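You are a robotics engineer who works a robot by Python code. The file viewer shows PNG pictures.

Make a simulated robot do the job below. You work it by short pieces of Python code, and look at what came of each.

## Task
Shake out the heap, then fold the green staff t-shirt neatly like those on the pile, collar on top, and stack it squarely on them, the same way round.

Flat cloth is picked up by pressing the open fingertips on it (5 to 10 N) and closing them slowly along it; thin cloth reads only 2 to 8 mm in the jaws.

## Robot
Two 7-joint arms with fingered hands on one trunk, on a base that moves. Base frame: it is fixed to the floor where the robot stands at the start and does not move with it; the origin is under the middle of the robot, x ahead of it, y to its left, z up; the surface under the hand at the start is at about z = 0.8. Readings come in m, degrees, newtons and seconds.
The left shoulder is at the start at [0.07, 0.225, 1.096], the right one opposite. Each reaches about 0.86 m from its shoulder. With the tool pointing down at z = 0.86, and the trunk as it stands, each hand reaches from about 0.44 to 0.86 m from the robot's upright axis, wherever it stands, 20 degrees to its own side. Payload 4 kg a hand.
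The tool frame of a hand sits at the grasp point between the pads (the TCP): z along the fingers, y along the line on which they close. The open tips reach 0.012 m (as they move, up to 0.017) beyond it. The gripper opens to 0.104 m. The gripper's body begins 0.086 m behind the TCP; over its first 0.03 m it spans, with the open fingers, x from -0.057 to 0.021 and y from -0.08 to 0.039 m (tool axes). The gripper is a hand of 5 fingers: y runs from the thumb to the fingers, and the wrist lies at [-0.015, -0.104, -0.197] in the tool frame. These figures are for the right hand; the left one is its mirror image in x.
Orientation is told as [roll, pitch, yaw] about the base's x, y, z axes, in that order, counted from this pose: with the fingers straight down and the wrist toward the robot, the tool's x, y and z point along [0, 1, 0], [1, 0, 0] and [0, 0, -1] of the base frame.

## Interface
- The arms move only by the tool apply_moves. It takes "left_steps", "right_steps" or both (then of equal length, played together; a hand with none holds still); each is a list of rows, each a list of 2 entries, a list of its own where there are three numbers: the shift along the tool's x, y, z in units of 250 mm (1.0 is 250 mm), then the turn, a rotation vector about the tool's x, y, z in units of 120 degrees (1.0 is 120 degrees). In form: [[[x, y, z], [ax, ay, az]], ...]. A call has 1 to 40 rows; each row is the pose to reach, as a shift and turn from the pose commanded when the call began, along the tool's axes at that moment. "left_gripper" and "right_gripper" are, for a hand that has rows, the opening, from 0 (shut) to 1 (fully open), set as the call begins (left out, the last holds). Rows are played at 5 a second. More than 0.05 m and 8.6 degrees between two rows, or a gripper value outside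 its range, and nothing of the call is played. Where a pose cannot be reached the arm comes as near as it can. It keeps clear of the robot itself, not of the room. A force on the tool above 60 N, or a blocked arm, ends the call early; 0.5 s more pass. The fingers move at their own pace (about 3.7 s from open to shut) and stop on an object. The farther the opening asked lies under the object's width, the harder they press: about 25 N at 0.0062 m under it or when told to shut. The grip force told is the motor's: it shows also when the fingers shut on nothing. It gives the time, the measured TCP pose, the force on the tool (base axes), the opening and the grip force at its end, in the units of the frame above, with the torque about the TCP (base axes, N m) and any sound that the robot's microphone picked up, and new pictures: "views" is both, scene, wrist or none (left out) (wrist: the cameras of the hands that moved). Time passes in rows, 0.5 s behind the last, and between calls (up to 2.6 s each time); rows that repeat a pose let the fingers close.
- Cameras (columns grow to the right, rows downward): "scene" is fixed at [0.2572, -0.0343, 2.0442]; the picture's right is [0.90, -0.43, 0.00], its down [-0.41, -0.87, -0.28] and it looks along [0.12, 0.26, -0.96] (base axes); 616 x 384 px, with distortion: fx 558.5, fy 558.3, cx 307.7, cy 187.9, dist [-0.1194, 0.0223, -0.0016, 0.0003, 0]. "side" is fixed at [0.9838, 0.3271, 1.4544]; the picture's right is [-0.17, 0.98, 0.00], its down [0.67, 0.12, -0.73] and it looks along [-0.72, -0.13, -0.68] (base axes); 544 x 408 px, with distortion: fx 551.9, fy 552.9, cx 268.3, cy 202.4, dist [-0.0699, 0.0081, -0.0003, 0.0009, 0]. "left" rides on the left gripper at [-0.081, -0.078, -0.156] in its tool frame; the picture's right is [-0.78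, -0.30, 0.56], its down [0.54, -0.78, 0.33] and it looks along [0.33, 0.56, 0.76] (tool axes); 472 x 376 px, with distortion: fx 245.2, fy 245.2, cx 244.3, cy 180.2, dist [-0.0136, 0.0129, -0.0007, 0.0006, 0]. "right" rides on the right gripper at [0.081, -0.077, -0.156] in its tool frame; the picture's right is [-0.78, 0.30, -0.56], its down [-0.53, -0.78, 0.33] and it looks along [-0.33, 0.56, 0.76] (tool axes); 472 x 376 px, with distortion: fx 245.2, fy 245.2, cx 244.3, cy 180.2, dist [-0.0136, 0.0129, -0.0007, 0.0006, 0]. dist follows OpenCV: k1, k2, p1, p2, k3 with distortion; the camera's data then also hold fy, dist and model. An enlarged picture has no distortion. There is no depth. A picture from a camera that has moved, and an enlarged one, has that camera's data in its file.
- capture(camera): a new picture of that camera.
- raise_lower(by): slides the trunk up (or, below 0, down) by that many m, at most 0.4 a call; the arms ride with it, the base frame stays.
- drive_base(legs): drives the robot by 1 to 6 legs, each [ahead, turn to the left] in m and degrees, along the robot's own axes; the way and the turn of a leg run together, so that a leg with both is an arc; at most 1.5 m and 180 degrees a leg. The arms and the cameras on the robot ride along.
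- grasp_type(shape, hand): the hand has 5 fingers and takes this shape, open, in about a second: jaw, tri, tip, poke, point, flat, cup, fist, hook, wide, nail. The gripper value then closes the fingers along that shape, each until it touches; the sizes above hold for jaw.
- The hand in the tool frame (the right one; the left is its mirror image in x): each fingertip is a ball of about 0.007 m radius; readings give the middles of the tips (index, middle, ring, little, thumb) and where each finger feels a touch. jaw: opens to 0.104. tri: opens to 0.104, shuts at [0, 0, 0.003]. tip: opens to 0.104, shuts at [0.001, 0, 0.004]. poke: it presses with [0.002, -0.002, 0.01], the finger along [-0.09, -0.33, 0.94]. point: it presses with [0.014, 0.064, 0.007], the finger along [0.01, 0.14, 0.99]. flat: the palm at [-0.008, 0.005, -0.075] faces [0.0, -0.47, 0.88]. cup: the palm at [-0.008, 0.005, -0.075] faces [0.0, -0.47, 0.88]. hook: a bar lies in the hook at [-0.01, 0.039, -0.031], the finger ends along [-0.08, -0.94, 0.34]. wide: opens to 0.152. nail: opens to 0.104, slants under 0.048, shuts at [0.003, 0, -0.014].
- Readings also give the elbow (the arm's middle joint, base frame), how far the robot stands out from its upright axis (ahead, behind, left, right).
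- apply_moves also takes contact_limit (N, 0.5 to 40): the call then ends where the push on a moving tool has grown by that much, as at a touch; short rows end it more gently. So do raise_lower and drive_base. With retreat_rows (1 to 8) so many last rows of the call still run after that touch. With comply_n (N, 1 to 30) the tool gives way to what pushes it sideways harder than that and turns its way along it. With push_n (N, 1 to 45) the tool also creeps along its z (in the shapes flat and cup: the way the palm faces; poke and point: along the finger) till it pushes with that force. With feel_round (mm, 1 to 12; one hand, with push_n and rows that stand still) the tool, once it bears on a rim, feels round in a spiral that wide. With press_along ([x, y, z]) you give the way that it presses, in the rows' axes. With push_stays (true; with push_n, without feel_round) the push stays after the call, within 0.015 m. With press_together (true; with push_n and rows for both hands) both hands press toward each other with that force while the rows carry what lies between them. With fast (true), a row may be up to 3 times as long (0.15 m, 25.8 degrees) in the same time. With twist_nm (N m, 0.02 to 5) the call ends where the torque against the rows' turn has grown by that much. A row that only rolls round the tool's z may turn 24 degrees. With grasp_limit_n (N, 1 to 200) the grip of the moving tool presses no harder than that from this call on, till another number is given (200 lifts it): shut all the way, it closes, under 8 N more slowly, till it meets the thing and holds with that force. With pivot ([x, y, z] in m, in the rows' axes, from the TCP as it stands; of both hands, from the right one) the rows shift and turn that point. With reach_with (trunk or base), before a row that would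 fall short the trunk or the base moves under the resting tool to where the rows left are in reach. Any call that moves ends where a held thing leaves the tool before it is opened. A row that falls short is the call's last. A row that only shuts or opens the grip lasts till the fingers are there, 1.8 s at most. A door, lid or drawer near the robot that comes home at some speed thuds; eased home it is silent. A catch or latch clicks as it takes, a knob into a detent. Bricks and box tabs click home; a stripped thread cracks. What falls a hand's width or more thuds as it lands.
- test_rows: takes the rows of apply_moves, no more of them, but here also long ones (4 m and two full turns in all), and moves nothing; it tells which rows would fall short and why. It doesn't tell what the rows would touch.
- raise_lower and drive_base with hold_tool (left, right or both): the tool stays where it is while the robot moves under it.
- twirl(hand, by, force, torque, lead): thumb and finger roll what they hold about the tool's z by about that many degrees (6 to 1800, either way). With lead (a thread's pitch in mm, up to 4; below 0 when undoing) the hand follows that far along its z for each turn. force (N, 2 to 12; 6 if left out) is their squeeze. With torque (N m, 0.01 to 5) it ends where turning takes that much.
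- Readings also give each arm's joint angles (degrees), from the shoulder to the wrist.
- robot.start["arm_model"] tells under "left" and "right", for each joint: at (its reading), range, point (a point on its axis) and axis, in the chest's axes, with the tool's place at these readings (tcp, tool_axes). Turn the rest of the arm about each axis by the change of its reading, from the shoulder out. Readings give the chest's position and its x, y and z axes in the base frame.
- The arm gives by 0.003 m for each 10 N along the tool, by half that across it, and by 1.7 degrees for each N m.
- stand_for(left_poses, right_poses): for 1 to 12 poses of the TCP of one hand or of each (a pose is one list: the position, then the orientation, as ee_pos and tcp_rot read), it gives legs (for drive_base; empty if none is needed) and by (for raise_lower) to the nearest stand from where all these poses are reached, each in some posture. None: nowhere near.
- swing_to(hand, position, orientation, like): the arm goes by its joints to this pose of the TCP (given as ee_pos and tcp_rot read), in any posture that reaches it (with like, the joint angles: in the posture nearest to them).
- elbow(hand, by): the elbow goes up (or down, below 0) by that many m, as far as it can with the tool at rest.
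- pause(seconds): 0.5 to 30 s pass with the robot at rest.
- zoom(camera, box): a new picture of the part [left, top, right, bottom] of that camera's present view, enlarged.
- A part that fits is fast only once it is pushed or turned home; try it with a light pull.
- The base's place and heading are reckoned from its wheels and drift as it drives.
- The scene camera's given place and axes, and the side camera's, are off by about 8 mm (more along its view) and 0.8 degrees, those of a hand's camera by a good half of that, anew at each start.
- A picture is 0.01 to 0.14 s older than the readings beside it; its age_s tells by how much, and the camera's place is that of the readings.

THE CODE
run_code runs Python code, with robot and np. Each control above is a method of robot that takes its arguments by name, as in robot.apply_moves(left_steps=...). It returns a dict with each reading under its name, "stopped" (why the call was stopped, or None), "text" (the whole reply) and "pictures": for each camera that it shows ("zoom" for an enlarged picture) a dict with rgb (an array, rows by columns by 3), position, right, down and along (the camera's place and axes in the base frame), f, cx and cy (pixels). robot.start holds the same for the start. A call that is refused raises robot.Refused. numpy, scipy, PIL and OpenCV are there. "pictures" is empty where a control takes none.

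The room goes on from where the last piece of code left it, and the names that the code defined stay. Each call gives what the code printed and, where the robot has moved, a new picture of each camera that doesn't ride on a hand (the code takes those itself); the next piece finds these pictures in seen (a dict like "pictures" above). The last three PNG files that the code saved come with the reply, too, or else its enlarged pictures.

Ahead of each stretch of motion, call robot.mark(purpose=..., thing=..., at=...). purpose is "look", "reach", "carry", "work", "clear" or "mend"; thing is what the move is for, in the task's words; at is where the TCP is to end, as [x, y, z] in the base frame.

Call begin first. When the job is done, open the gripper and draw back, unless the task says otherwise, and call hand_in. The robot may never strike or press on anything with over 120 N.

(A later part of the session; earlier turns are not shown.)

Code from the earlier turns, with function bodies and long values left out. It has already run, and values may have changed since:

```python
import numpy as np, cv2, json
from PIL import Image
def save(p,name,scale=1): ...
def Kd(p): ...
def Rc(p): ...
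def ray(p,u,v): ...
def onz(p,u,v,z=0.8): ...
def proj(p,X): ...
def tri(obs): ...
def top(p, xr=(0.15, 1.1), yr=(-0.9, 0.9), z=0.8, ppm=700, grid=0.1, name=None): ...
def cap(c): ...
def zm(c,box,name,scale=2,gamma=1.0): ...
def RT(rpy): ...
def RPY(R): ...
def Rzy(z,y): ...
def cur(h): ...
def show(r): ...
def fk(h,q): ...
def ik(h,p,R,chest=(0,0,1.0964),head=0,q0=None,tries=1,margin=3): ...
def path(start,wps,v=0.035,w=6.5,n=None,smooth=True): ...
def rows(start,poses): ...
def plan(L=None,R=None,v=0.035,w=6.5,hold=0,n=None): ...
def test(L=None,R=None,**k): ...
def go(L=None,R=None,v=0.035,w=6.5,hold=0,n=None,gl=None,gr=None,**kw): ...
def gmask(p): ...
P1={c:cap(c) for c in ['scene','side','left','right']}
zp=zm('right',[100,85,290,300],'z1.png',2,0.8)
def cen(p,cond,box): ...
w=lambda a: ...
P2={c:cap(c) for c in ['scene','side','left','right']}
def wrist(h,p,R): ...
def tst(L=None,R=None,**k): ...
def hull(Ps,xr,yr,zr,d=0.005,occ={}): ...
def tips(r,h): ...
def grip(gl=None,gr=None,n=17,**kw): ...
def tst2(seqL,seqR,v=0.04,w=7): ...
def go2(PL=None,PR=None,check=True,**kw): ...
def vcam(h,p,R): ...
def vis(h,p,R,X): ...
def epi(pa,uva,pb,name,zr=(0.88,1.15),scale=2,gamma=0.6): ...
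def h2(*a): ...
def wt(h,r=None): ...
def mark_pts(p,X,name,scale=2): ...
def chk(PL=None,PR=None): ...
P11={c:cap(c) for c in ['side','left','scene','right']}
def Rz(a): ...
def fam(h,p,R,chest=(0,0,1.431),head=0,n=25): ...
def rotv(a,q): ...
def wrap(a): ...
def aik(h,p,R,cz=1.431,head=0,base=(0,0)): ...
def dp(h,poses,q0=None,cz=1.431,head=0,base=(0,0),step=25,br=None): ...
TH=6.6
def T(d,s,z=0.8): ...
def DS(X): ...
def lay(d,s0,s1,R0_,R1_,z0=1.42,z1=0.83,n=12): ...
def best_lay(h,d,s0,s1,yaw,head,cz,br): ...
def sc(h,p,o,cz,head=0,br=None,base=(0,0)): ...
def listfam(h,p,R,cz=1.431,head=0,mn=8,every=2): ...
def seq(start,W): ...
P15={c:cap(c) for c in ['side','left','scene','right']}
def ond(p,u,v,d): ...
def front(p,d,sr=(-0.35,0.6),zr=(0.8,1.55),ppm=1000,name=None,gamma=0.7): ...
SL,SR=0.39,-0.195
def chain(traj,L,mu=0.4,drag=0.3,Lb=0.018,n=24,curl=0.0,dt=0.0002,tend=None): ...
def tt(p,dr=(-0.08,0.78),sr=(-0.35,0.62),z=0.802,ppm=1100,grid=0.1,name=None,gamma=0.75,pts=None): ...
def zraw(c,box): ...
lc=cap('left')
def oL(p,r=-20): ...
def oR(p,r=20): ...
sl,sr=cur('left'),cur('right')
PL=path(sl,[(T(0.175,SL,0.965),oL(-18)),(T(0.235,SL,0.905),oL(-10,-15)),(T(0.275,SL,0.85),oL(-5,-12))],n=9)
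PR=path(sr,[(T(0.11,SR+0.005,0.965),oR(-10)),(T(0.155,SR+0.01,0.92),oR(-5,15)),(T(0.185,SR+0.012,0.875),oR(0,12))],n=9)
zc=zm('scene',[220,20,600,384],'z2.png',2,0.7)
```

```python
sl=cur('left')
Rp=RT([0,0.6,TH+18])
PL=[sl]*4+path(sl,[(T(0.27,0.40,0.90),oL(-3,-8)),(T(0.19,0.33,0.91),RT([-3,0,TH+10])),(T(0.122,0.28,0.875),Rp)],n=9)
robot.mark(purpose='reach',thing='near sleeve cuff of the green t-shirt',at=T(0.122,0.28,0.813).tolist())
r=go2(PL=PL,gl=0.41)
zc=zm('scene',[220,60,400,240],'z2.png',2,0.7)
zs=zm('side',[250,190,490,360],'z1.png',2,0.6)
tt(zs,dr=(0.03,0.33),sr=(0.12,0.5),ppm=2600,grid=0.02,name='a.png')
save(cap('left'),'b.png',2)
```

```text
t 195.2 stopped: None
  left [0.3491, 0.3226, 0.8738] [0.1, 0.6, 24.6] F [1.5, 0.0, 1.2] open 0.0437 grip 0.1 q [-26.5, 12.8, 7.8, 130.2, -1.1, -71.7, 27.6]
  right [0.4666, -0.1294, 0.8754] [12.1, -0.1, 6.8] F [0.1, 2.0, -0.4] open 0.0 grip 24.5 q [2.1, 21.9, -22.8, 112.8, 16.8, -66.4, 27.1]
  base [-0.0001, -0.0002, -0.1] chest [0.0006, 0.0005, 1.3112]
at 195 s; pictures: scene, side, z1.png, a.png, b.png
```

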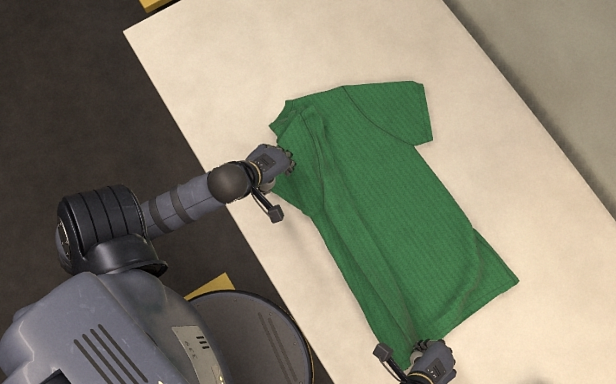

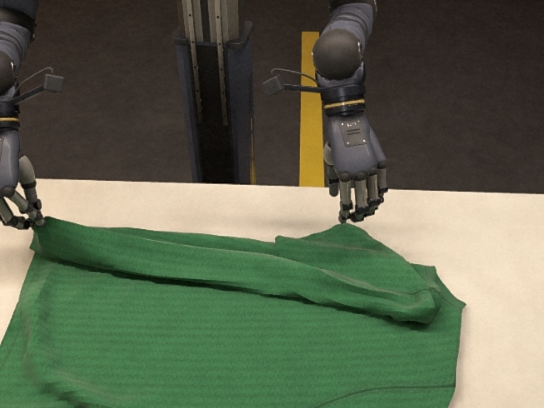

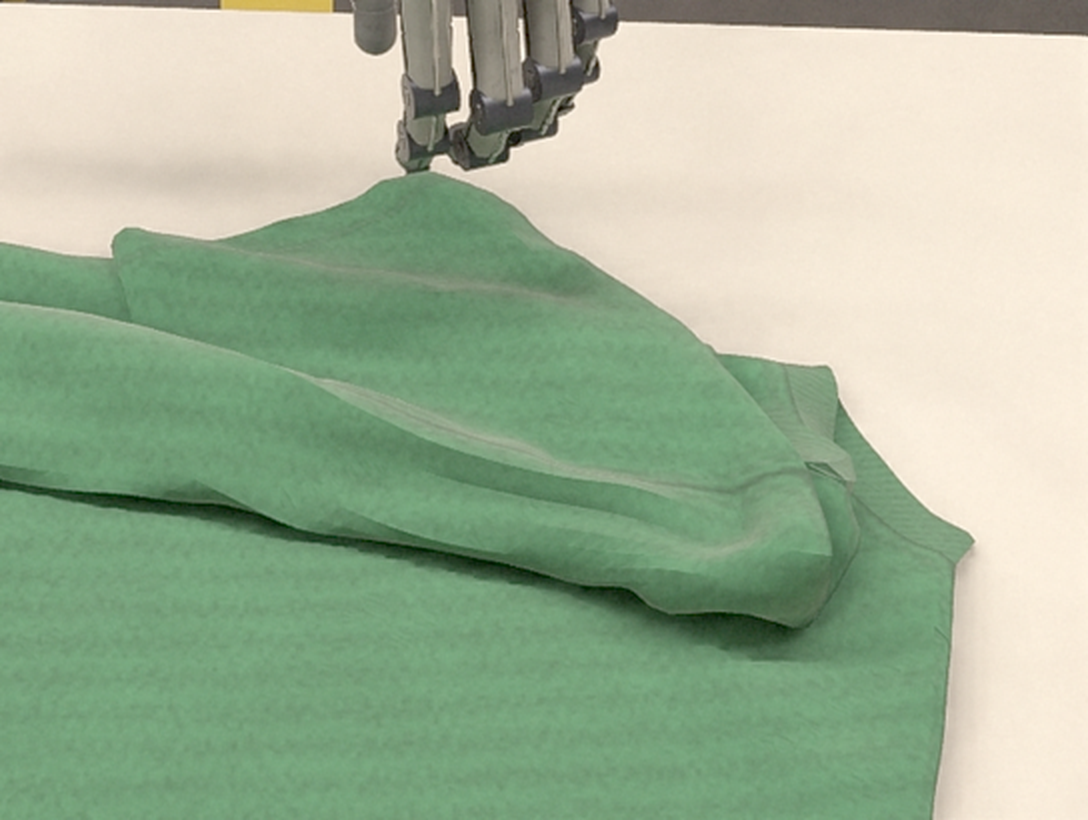

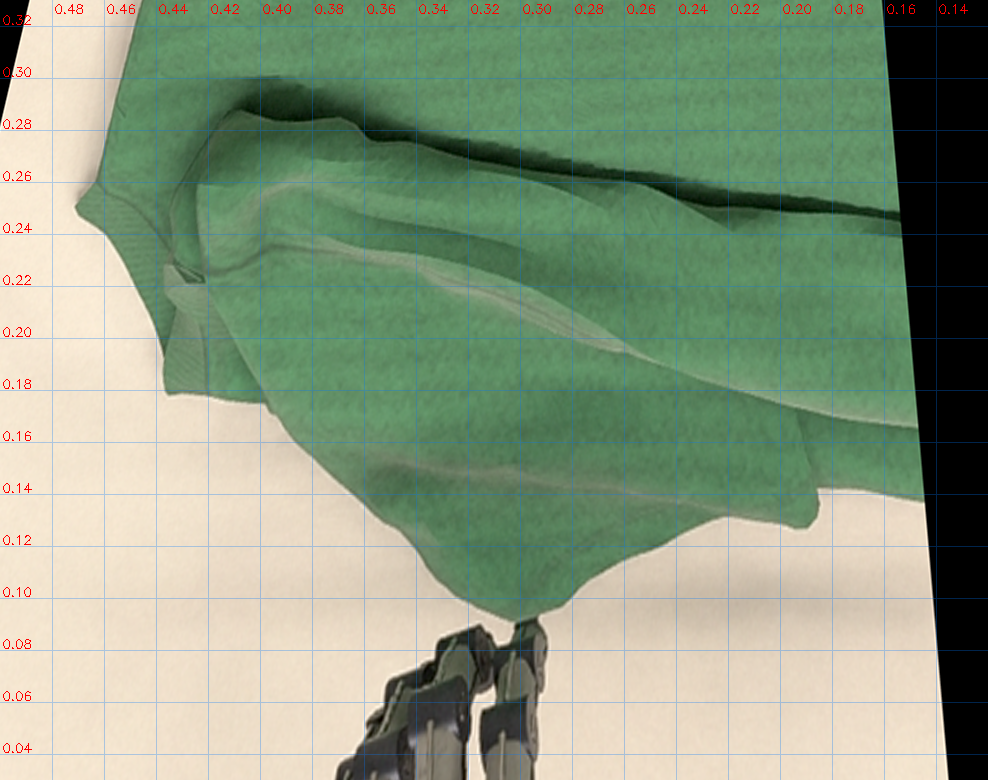

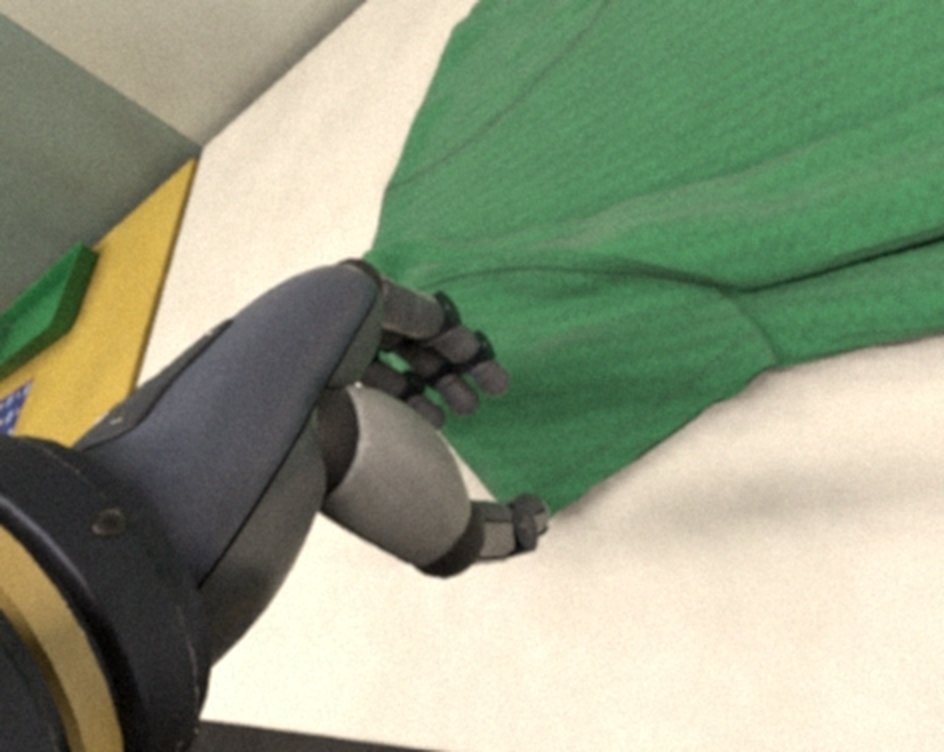

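```python
def pinch(PLg=None,PRg=None,force=7,nclose=11,z0=0.822):
    """PLg/PRg: (xy point,R); go down, press, shut"""
    PL=PR=None
    n=1
    for h,gg in (('left',PLg),('right',PRg)):
        if gg is not None: n=max(n,len(path(cur(h),[(np.r_[gg[0][:2],z0],gg[1])],v=0.022,w=5)))
    if PLg is not None: PL=path(cur('left'),[(np.r_[PLg[0][:2],z0],PLg[1])],n=n)
    if PRg is not None: PR=path(cur('right'),[(np.r_[PRg[0][:2],z0],PRg[1])],n=n)
    r=go2(PL,PR)
    if r is None: return None
    a={}
    z=[[[0,0,0],[0,0,0]]]*7
    if PLg is not None: a['left_steps']=z
    if PRg is not None: a['right_steps']=z
    r=robot.apply_moves(**a,push_n=force); show(r)
    for h,gg in (('left',PLg),('right',PRg)):
        if gg is not None: print(h,DS(wt(h)).round(3).tolist())
    if nclose:
        r=grip(gl=0.0 if PLg is not None else None,gr=0.0 if PRg is not None else None,n=nclose,push_n=force)
    return r
Rp=RT([0,0.8,TH+12])
r=pinch(PLg=(T(0.114,0.286),Rp))
zs=zm('side',[280,170,420,275],'z1.png',2,0.6)
zl=zm('left',[170,140,340,300],'z3.png',2,0.6)
```

```text
t 196.6 stopped: None
  left [0.342, 0.3277, 0.8223] [0.2, 0.8, 18.6] F [0.8, -1.5, 3.1] open 0.0437 grip 0.1 q [-29.6, 15.3, 7.1, 121.7, 2.6, -59.1, 24.3]
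  right [0.4663, -0.1298, 0.8755] [12.1, -0.2, 6.8] F [0.0, 1.5, -0.5] open 0.0 grip 25.1 q [2.1, 21.9, -22.8, 112.8, 16.8, -66.4, 27.1]
  base [-0.0001, -0.0002, -0.1] chest [0.0001, -0.0, 1.3112]
t 198.2 stopped: None
  left [0.343, 0.3277, 0.8149] [0.2, 0.8, 18.6] F [1.1, -0.3, 2.9] open 0.0437 grip 0.0 q [-29.3, 15.1, 6.8, 120.3, 2.2, -57.9, 24.2]
  right [0.4663, -0.1297, 0.8755] [12.1, -0.2, 6.8] F [0.0, 1.4, -0.4] open 0.0 grip 24.5 q [2.1, 21.9, -22.8, 112.8, 16.8, -66.4, 27.1]
  base [-0.0001, -0.0002, -0.1] chest [0.0001, 0.0001, 1.3112]
left [[0.145, 0.286, 0.81], [0.141, 0.302, 0.81], [0.137, 0.32, 0.814], [0.135, 0.333, 0.827], [0.086, 0.28, 0.812]]
t 202.8 stopped: None
  left [0.343, 0.3274, 0.8141] [0.2, 0.6, 18.5] F [1.2, -0.7, 7.1] open 0.0 grip 24.8 q [-29.4, 15.0, 6.8, 120.1, 2.1, -57.5, 24.2]
  right [0.4659, -0.1301, 0.8755] [12.1, -0.2, 6.8] F [0.0, 1.5, -0.5] open 0.0 grip 24.6 q [2.1, 21.9, -22.7, 112.8, 16.9, -66.4, 27.1]
  base [-0.0001, -0.0002, -0.1] chest [-0.0002, -0.0004, 1.3112]
left [[-0.0061, 0.0024, 0.0041], [0.0096, 0.002, 0.0061], [0.0282, -0.0005, 0.0017], [0.0425, 0.0016, -0.0123], [0.0012, -0.0095, 0.0037]] []
at 203 s; pictures: scene, side, z1.png, z3.png
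```

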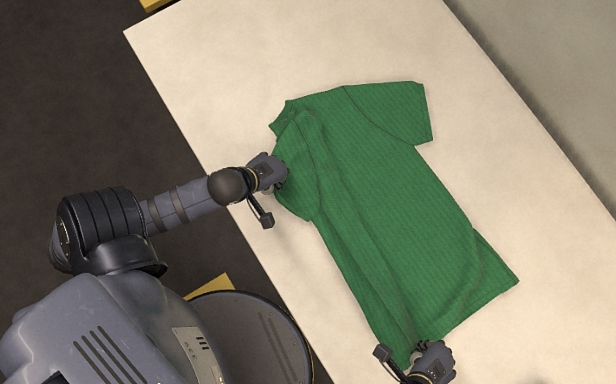

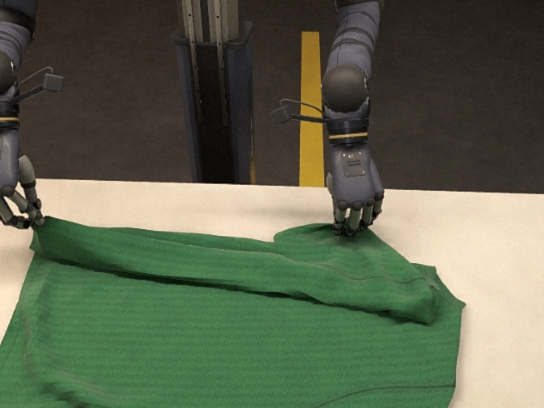

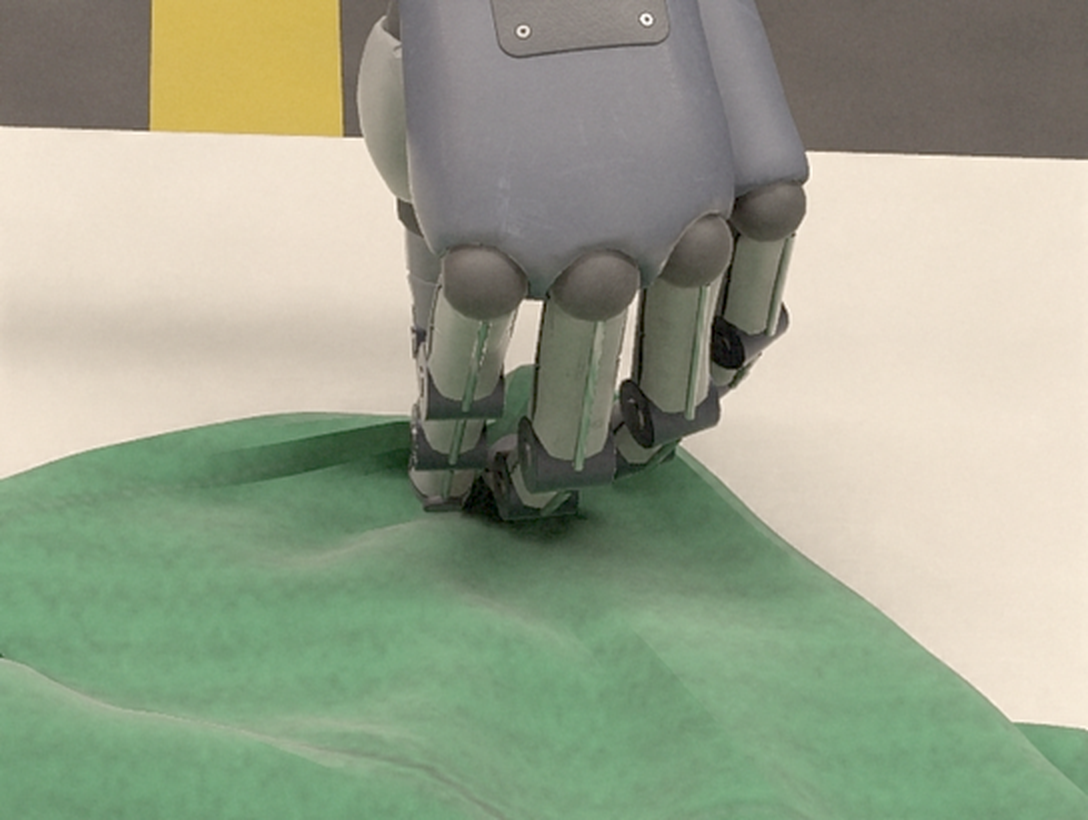

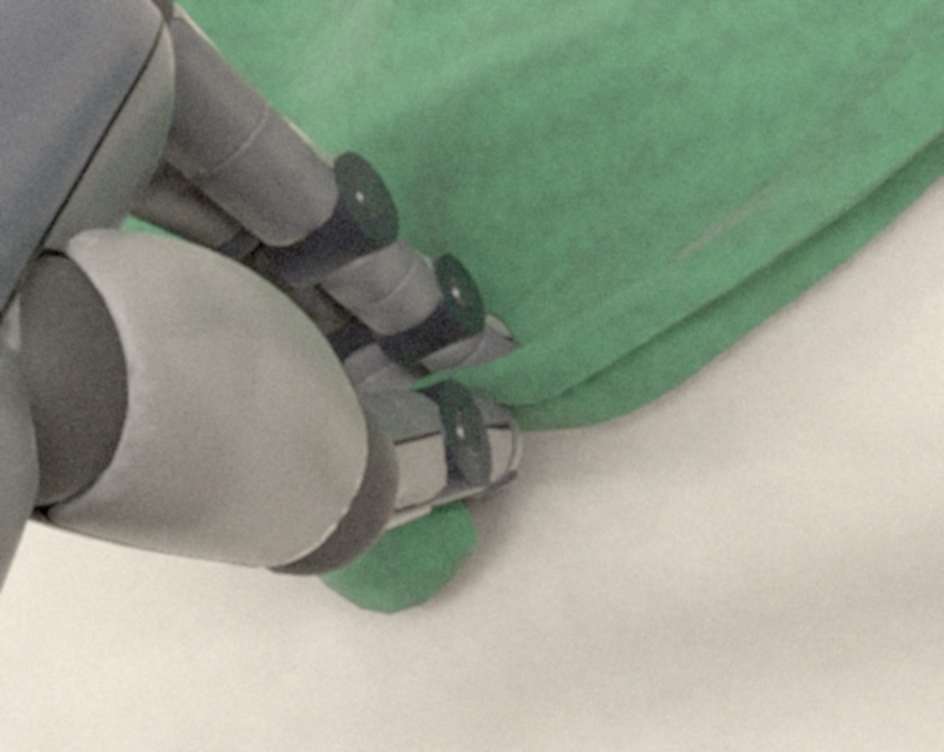

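```python
def orange(p,box):
    a=np.asarray(p['rgb']).astype(float); m=(a[...,0]>170)&(a[...,0]>a[...,1]*1.35)&(a[...,2]<90)
    mm=np.zeros_like(m); mm[box[1]:box[3],box[0]:box[2]]=m[box[1]:box[3],box[0]:box[2]]; v,u=np.nonzero(mm); return u.mean(),v.mean()
obs=[(P1['right'],*orange(P1['right'],[180,155,222,190])),(P2['right'],*orange(P2['right'],[140,198,170,223])),(P15['right'],*orange(P15['right'],[318,315,352,348])),(P11['left'],*orange(P11['left'],[440,205,472,226]))]
print(tri(obs[:3]),tri(obs),tri([obs[0],obs[1]]),tri([obs[0],obs[2]]))
print(tri([(P1['right'],148.5,99.5),(P2['right'],121,161),(P15['right'],316,327-0)]) if False else '')
a=tt(zp,dr=(0.0,0.45),sr=(-0.74,-0.34),z=0.828,ppm=1600,grid=0.05); b=tt(P2['right'],dr=(0.0,0.45),sr=(-0.74,-0.34),z=0.828,ppm=1600,grid=0.05)
Image.fromarray(np.hstack([a,b])).save('a.png')
```

```text
(array([ 0.57329775, -0.47853109,  0.82503646]), [np.float64(0.0033059631073012468), np.float64(0.0012621513870164248), np.float64(0.003990093463814906)]) (array([ 0.56449021, -0.47100249,  0.84318187]), [np.float64(0.0022370533989696044), np.float64(0.006212313904924032), np.float64(0.004316273338279562), np.float64(0.008106673417190234)]) (array([ 0.57208379, -0.47859944,  0.83054058]), [np.float64(0.0013769412271547193), np.float64(0.0013769412271546551)]) (array([ 0.54969048, -0.45093828,  0.88571866]), [np.float64(0.002314589480462218), np.float64(0.0023145894804621476)])
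at 203 s; pictures: a.png
```

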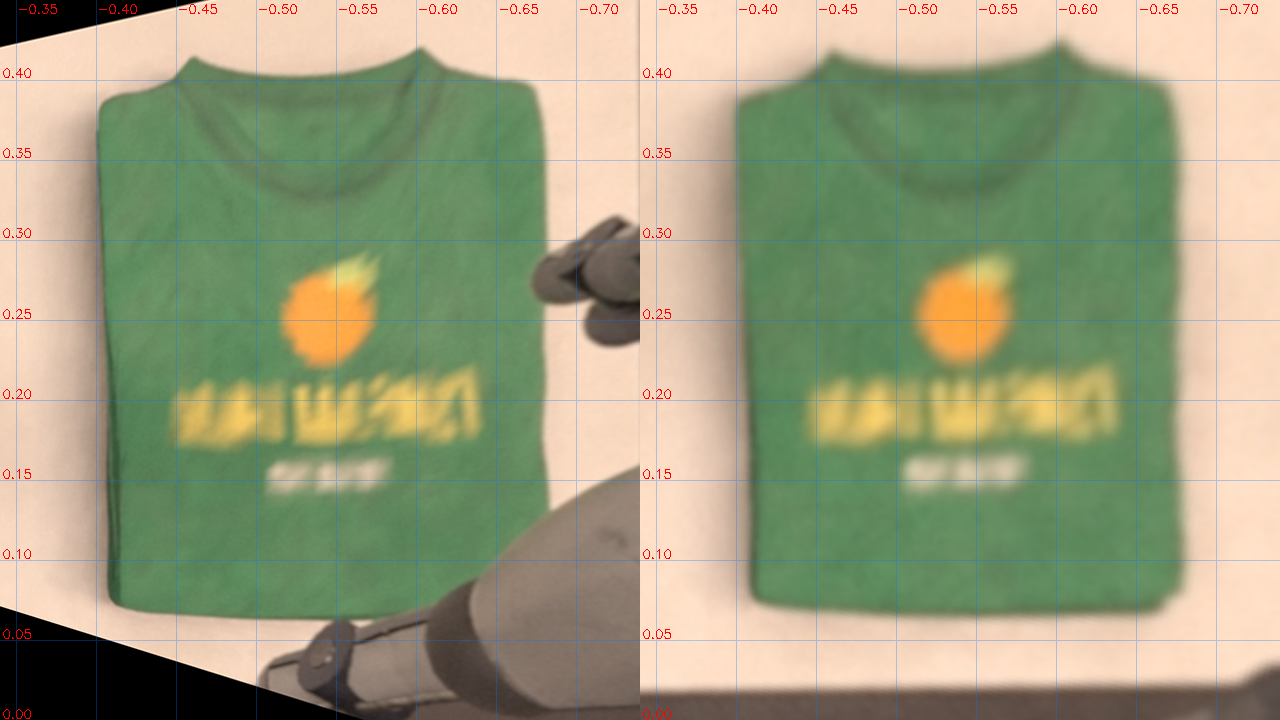

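```python
sl,sr=cur('left'),cur('right')
for pl,yw in [(15,TH),(25,TH),(15,-25),(25,-20)]:
    PL=path(sl,[(T(0.10,0.29,0.89),RT([-5,5,TH+5])),(T(0.05,0.295,0.955),RT([-10,pl*0.7,yw])),(T(-0.01,0.295,0.965),RT([-10,pl,yw]))],n=10)
    PR=path(sr,[(T(0.12,-0.185,0.90),oR(3,12)),(T(0.035,-0.187,0.875),oR(8,12))],n=10)
    c=chk(PL,PR); print(pl,yw,c)
    if 'every row' in c: break
print([round(float(np.linalg.norm(a[0]-b[0])),3) for a,b in zip(PL,PR)])
if 'every row' in c:
    robot.mark(purpose='work',thing='green t-shirt, spread the near side',at=PL[-1][0].tolist())
    r=go2(PL,PR,check=False)
    zc=zm('scene',[200,20,580,384],'z2.png',2,0.7); tt(zc,name='a.png')
    save(cap('left'),'b.png',2)
```

```text
15 6.6 left hand would fall short: row 9, 10 (row 9: joint 4 at its end (1 is at the shoulder); short by 0.013 m and 1.0 degrees; the last pose is in reach with the trunk moved by 0.05 m; with reach_with the robot looks for a place from 
25 6.6 left hand would fall short: row 10 (row 10: joint 4 at its end (1 is at the shoulder); short by 0.005 m and 0.0 degrees; the last pose is in reach with the trunk moved by 0.05 m; with reach_with the robot looks for a place from wh
15 -25 every row is in reach
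[0.476, 0.477, 0.477, 0.478, 0.479, 0.48, 0.483, 0.485, 0.489, 0.492]
t 206.0 stopped: None
  left [0.2155, 0.3227, 0.9632] [-10.3, 14.9, -25.1] F [0.8, 0.5, -1.0] open 0.0 grip 24.8 q [-51.6, 38.9, 36.5, 142.4, 65.0, -78.0, -8.4]
  right [0.3178, -0.1512, 0.8752] [11.8, 8.3, 6.7] F [-1.1, 1.1, -0.6] open 0.0 grip 25.2 q [-19.5, 29.6, -19.6, 132.7, 14.8, -71.9, 32.5]
  base [-0.0001, -0.0002, -0.1] chest [0.0004, 0.0003, 1.3114]
at 207 s; pictures: scene, side, z2.png, a.png, b.png
```

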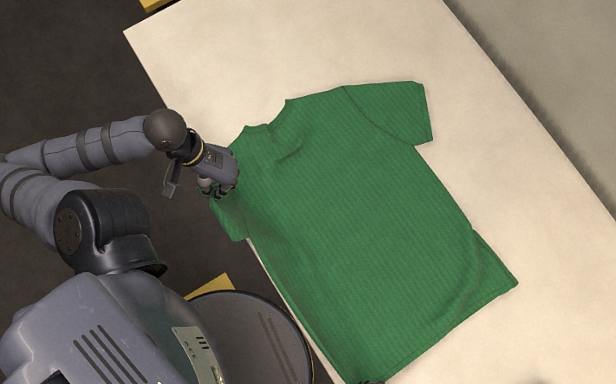

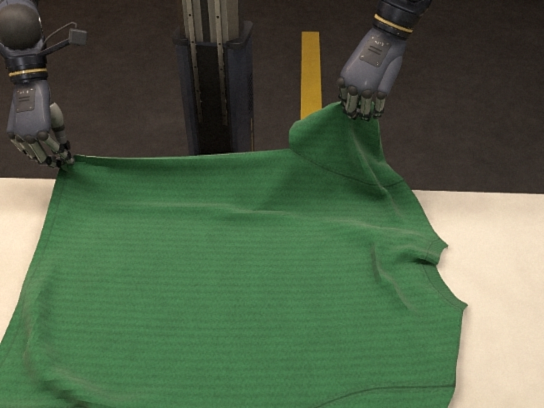

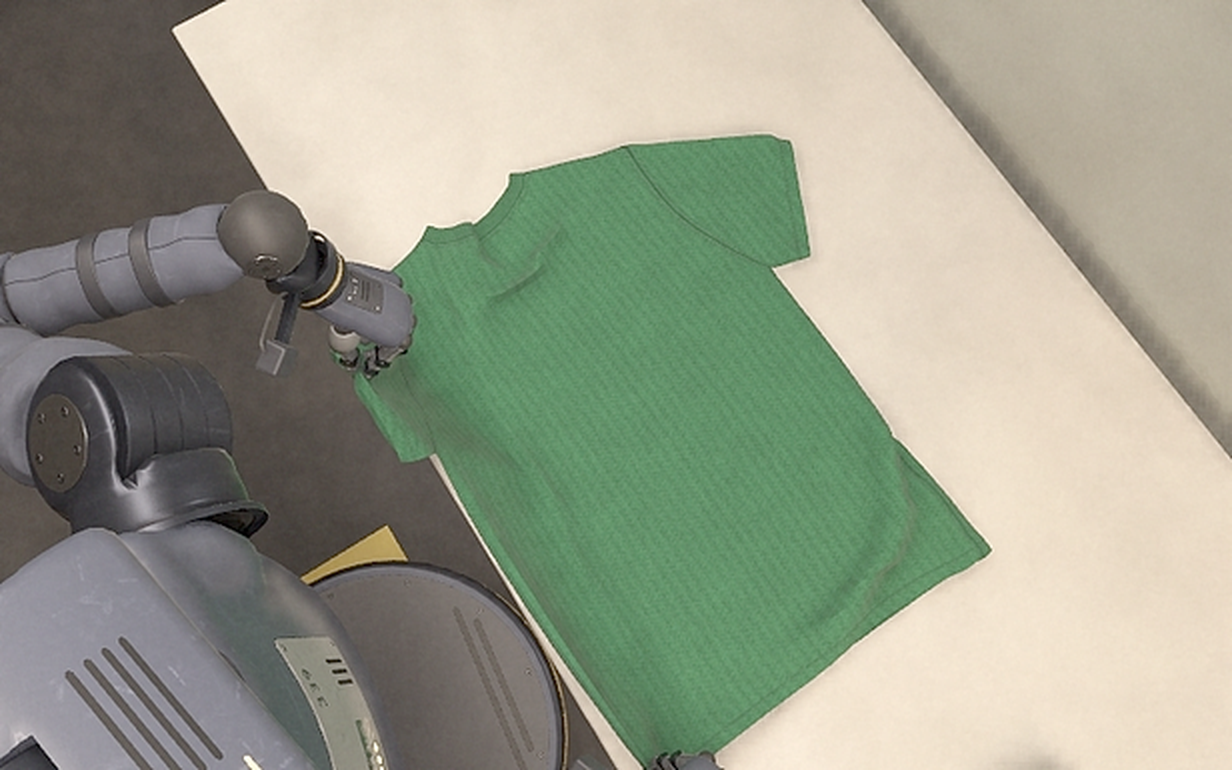

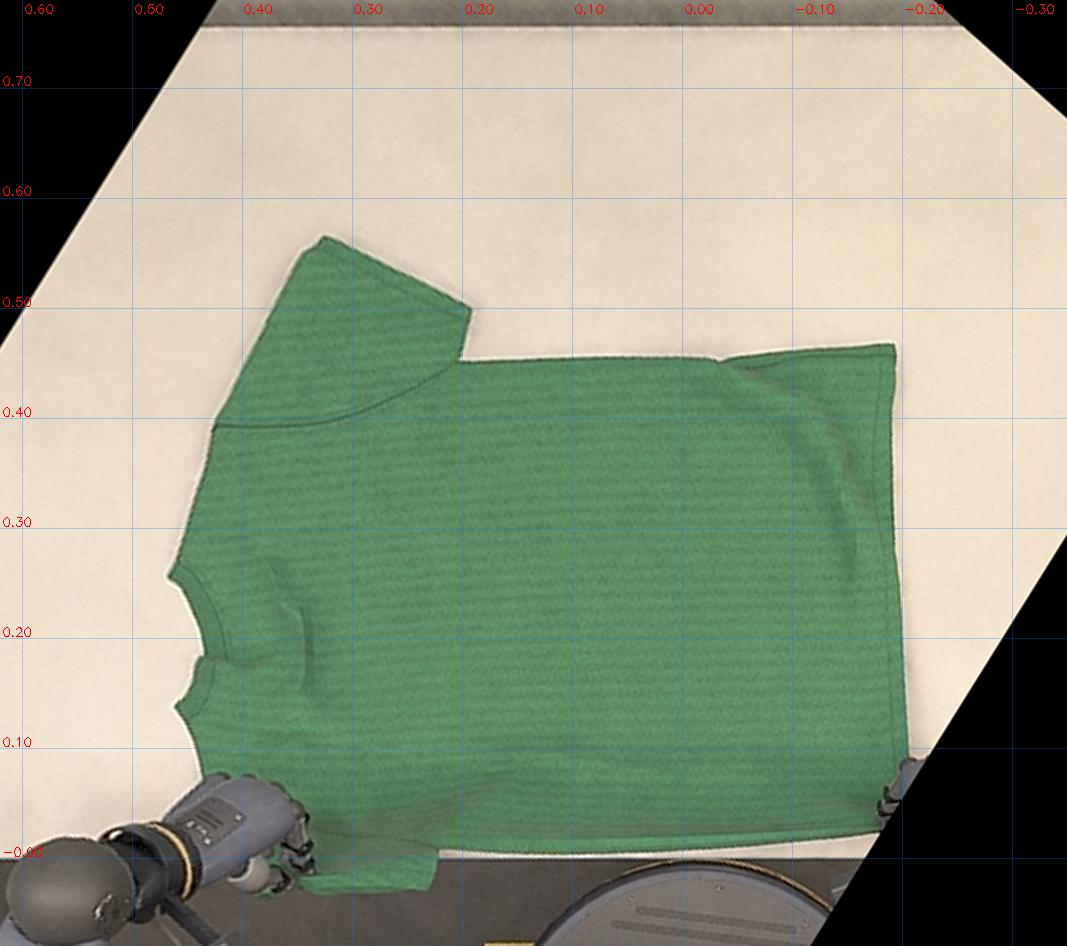

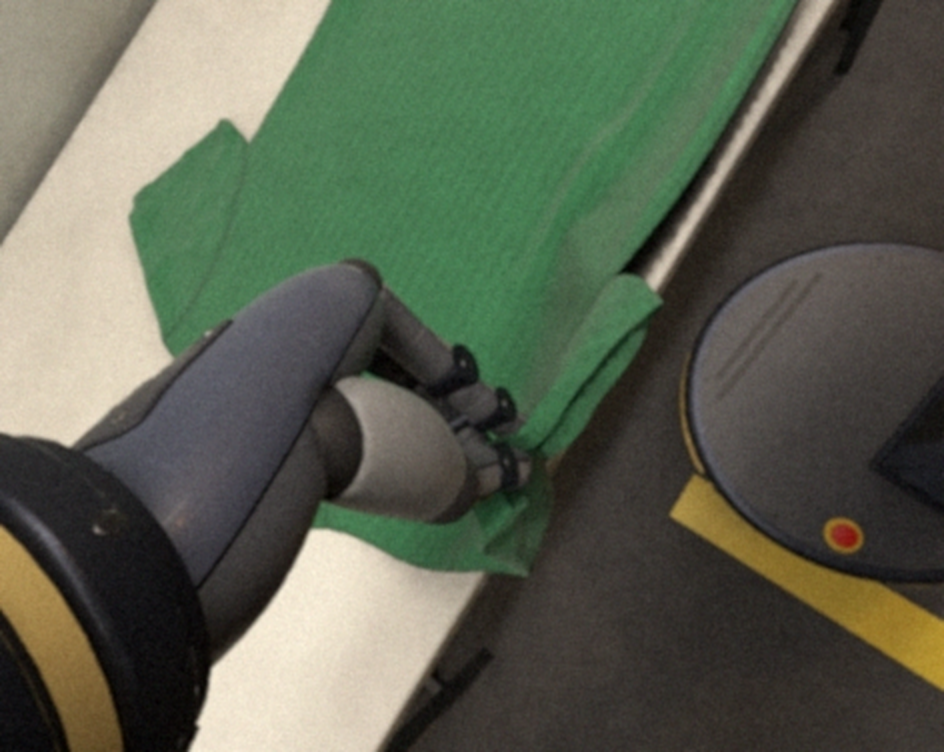

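```python
zs=zm('side',[320,170,500,345],'z1.png',2,0.6)
zs2=zm('side',[0,230,180,408],'z2.png',2,0.6)
zc2=zm('scene',[420,200,540,340],'z3.png',2,0.6)
```

```text
at 211 s; pictures: z1.png, z2.png, z3.png
```

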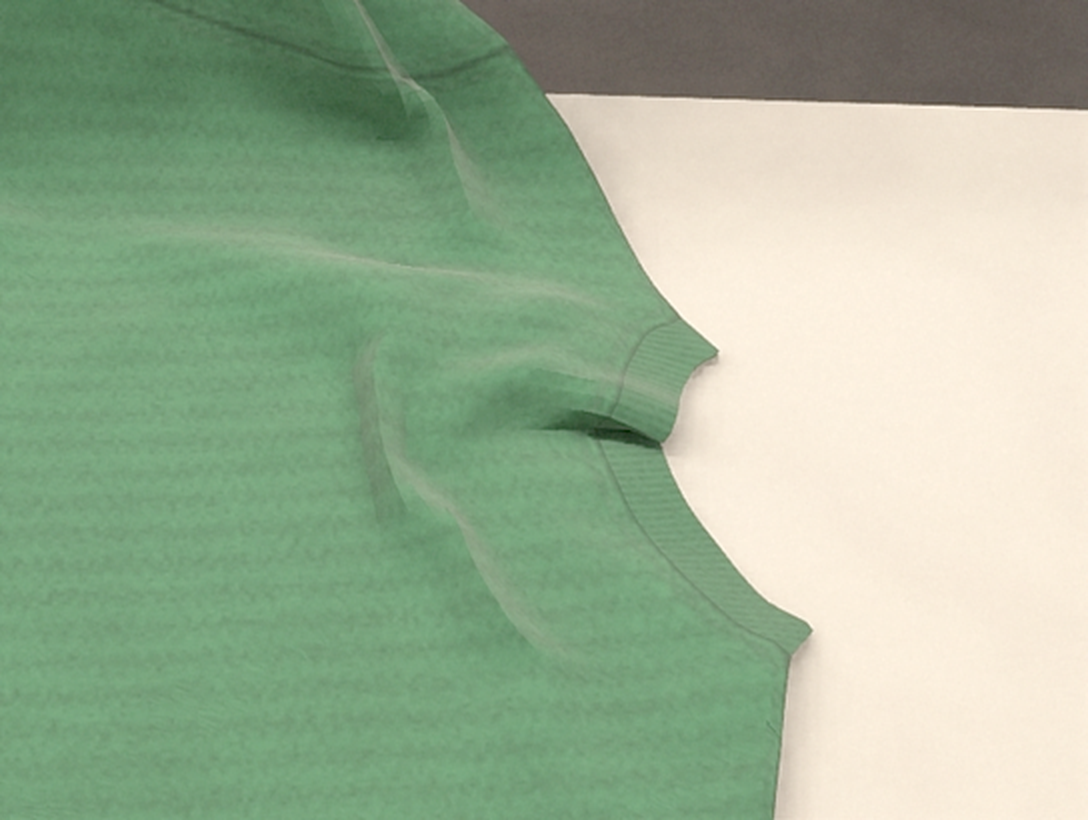

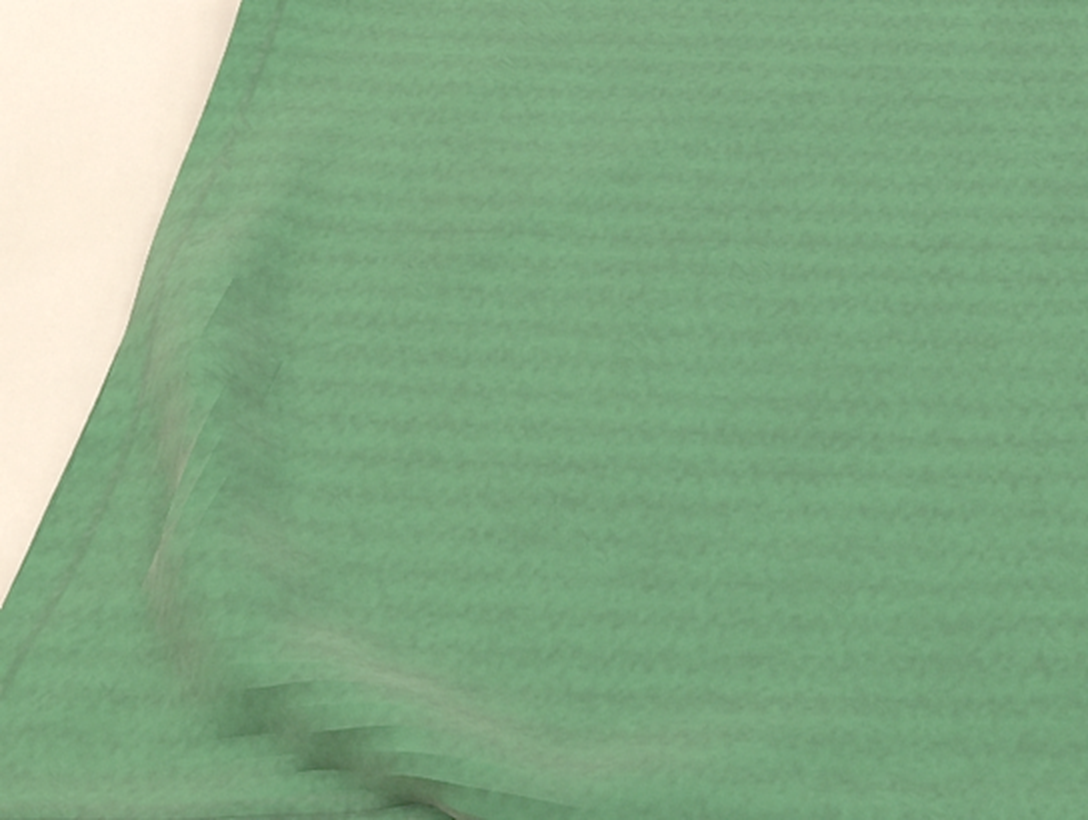

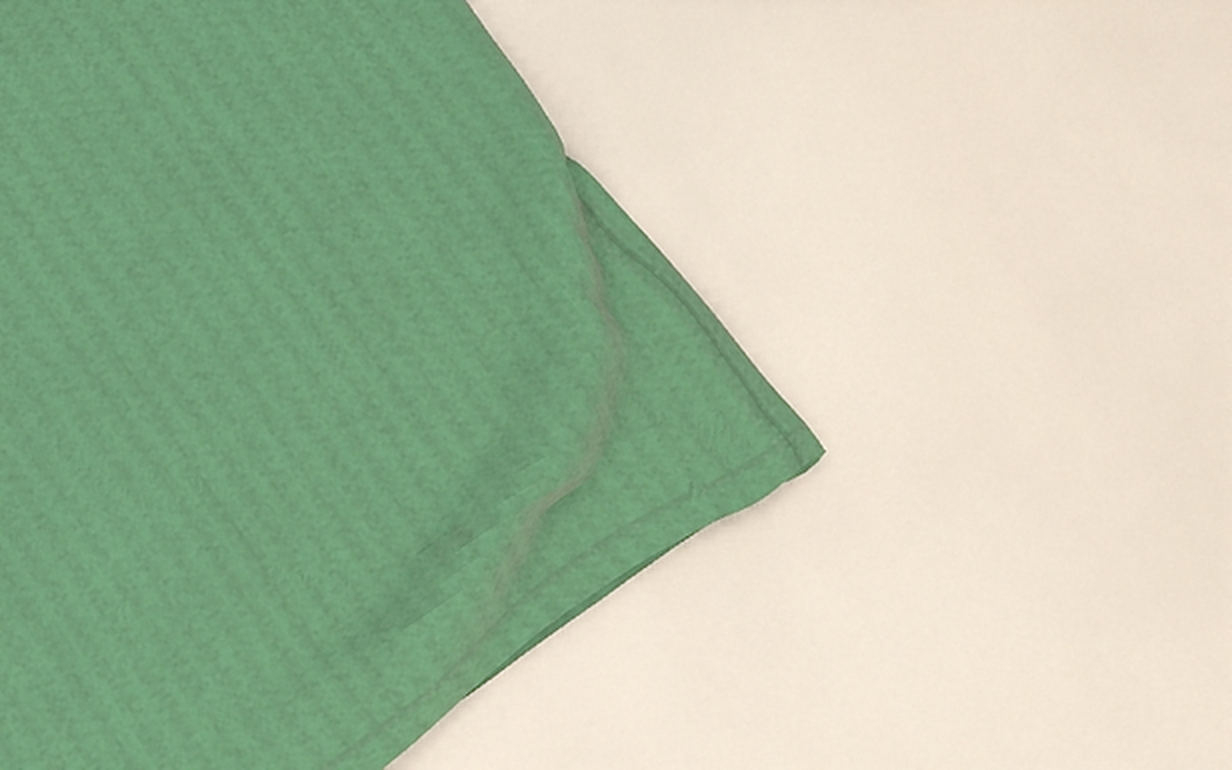

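```python
sl,sr=cur('left'),cur('right')
PL=path(sl,[(T(0.07,0.297,0.99),RT([-10,12,-10])),(T(0.17,0.298,0.945),RT([-8,12,0])),(T(0.24,0.299,0.872),RT([-5,12,TH])),(T(0.268,0.30,0.83),RT([-3,10,TH+4]))],n=14)
PR=path(sr,[(T(0.075,-0.187,0.882),oR(8,10)),(T(0.112,-0.187,0.868),oR(10,8)),(T(0.135,-0.187,0.848),oR(10,5)),(T(0.148,-0.187,0.83),oR(10,3))],n=14)
print([round(float(np.linalg.norm(a[0]-b[0])),3) for a,b in zip(PL,PR)])
robot.mark(purpose='work',thing='green t-shirt, fold the near side in',at=PL[-1][0].tolist())
r=go2(PL,PR)
zc=zm('scene',[200,20,580,384],'z2.png',2,0.7); tt(zc,name='a.png')
save(cap('left'),'b.png',2)
```

```text
[0.494, 0.495, 0.496, 0.496, 0.495, 0.495, 0.495, 0.495, 0.495, 0.495, 0.496, 0.498, 0.499, 0.502]
t 215.1 stopped: None
  left [0.4952, 0.3596, 0.8302] [-2.8, 10.1, 10.4] F [-1.2, 0.6, 0.6] open 0.0 grip 24.9 q [5.8, 36.9, -11.4, 93.5, 29.1, -65.8, 24.5]
  right [0.4306, -0.1392, 0.8298] [2.9, 9.6, 6.7] F [-0.5, 1.2, -0.8] open 0.0 grip 24.9 q [2.4, 20.7, -27.9, 109.4, 10.0, -75.2, 27.6]
  base [-0.0001, -0.0002, -0.1] chest [0.0002, 0.0001, 1.3114]
at 216 s; pictures: scene, side, z2.png, a.png, b.png
```

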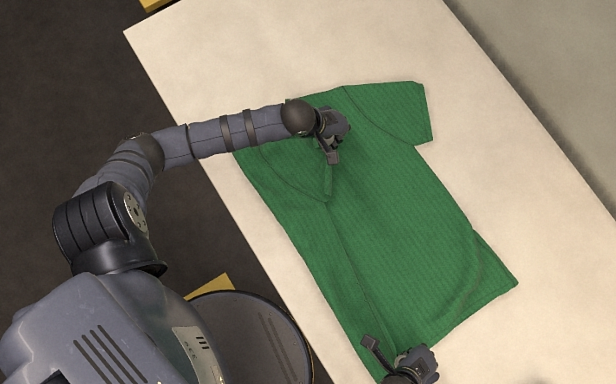

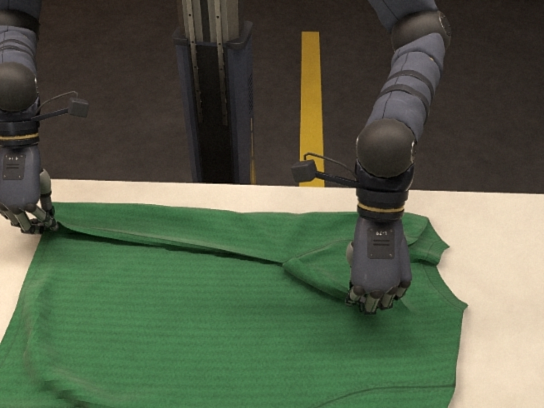

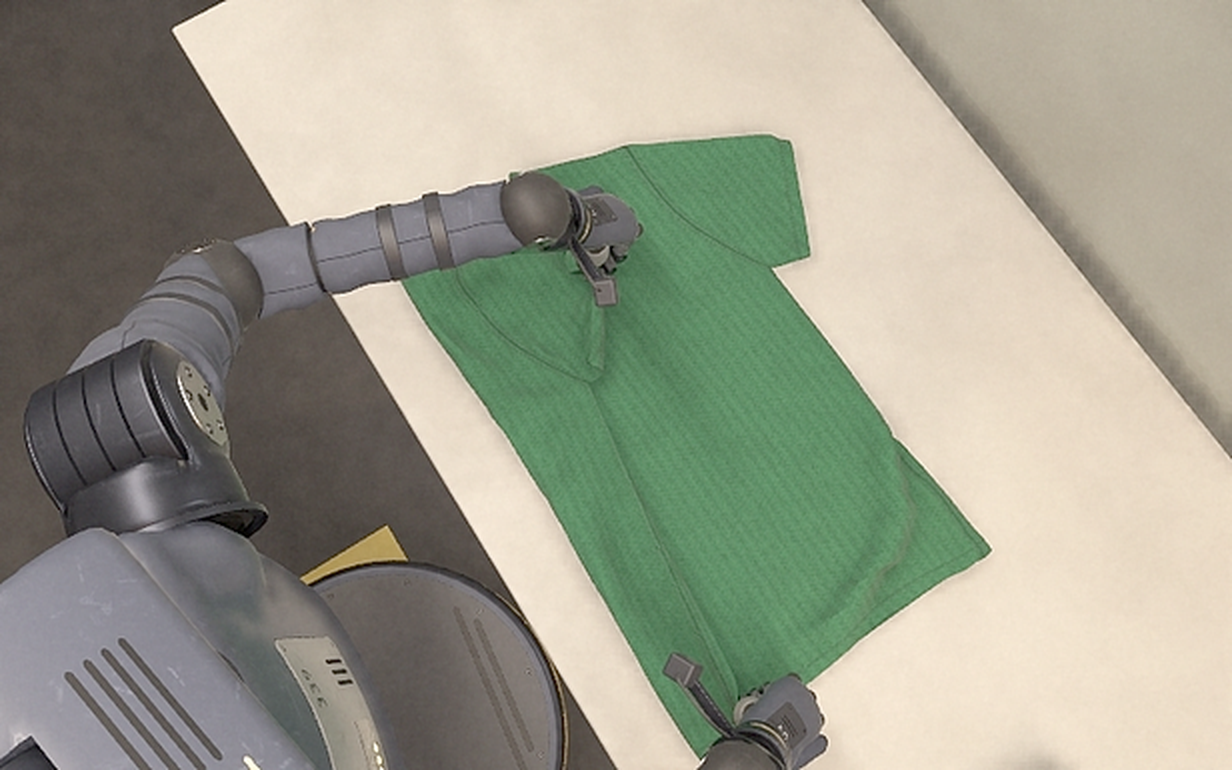

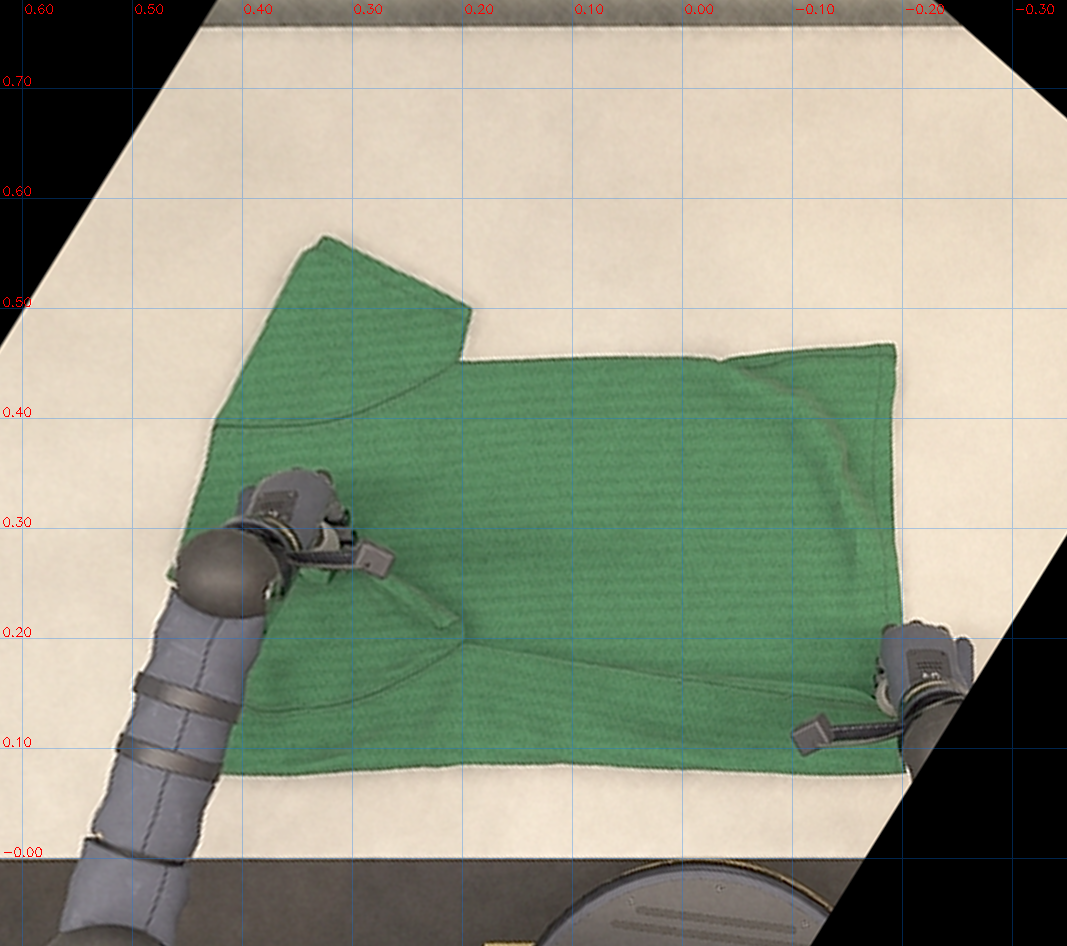

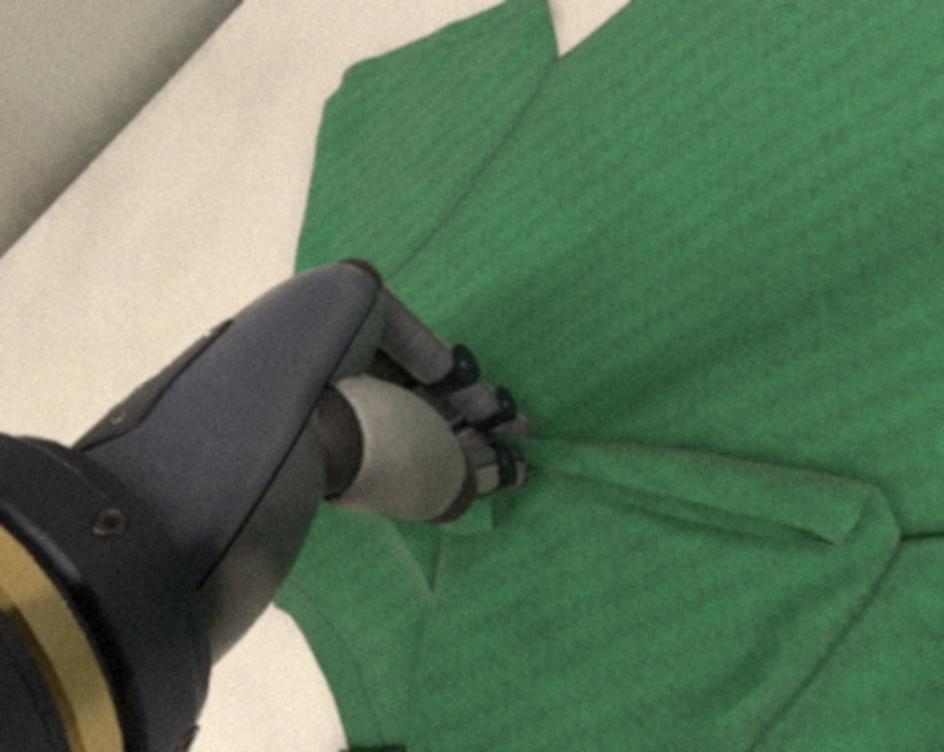

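```python
zc=zm('scene',[200,20,580,384],'z2.png',2,0.7); tt(zc,name='a.png')
p=cap('side'); save(p,'side.png',2)
```

```text
at 216 s; pictures: z2.png, a.png, side.png
```

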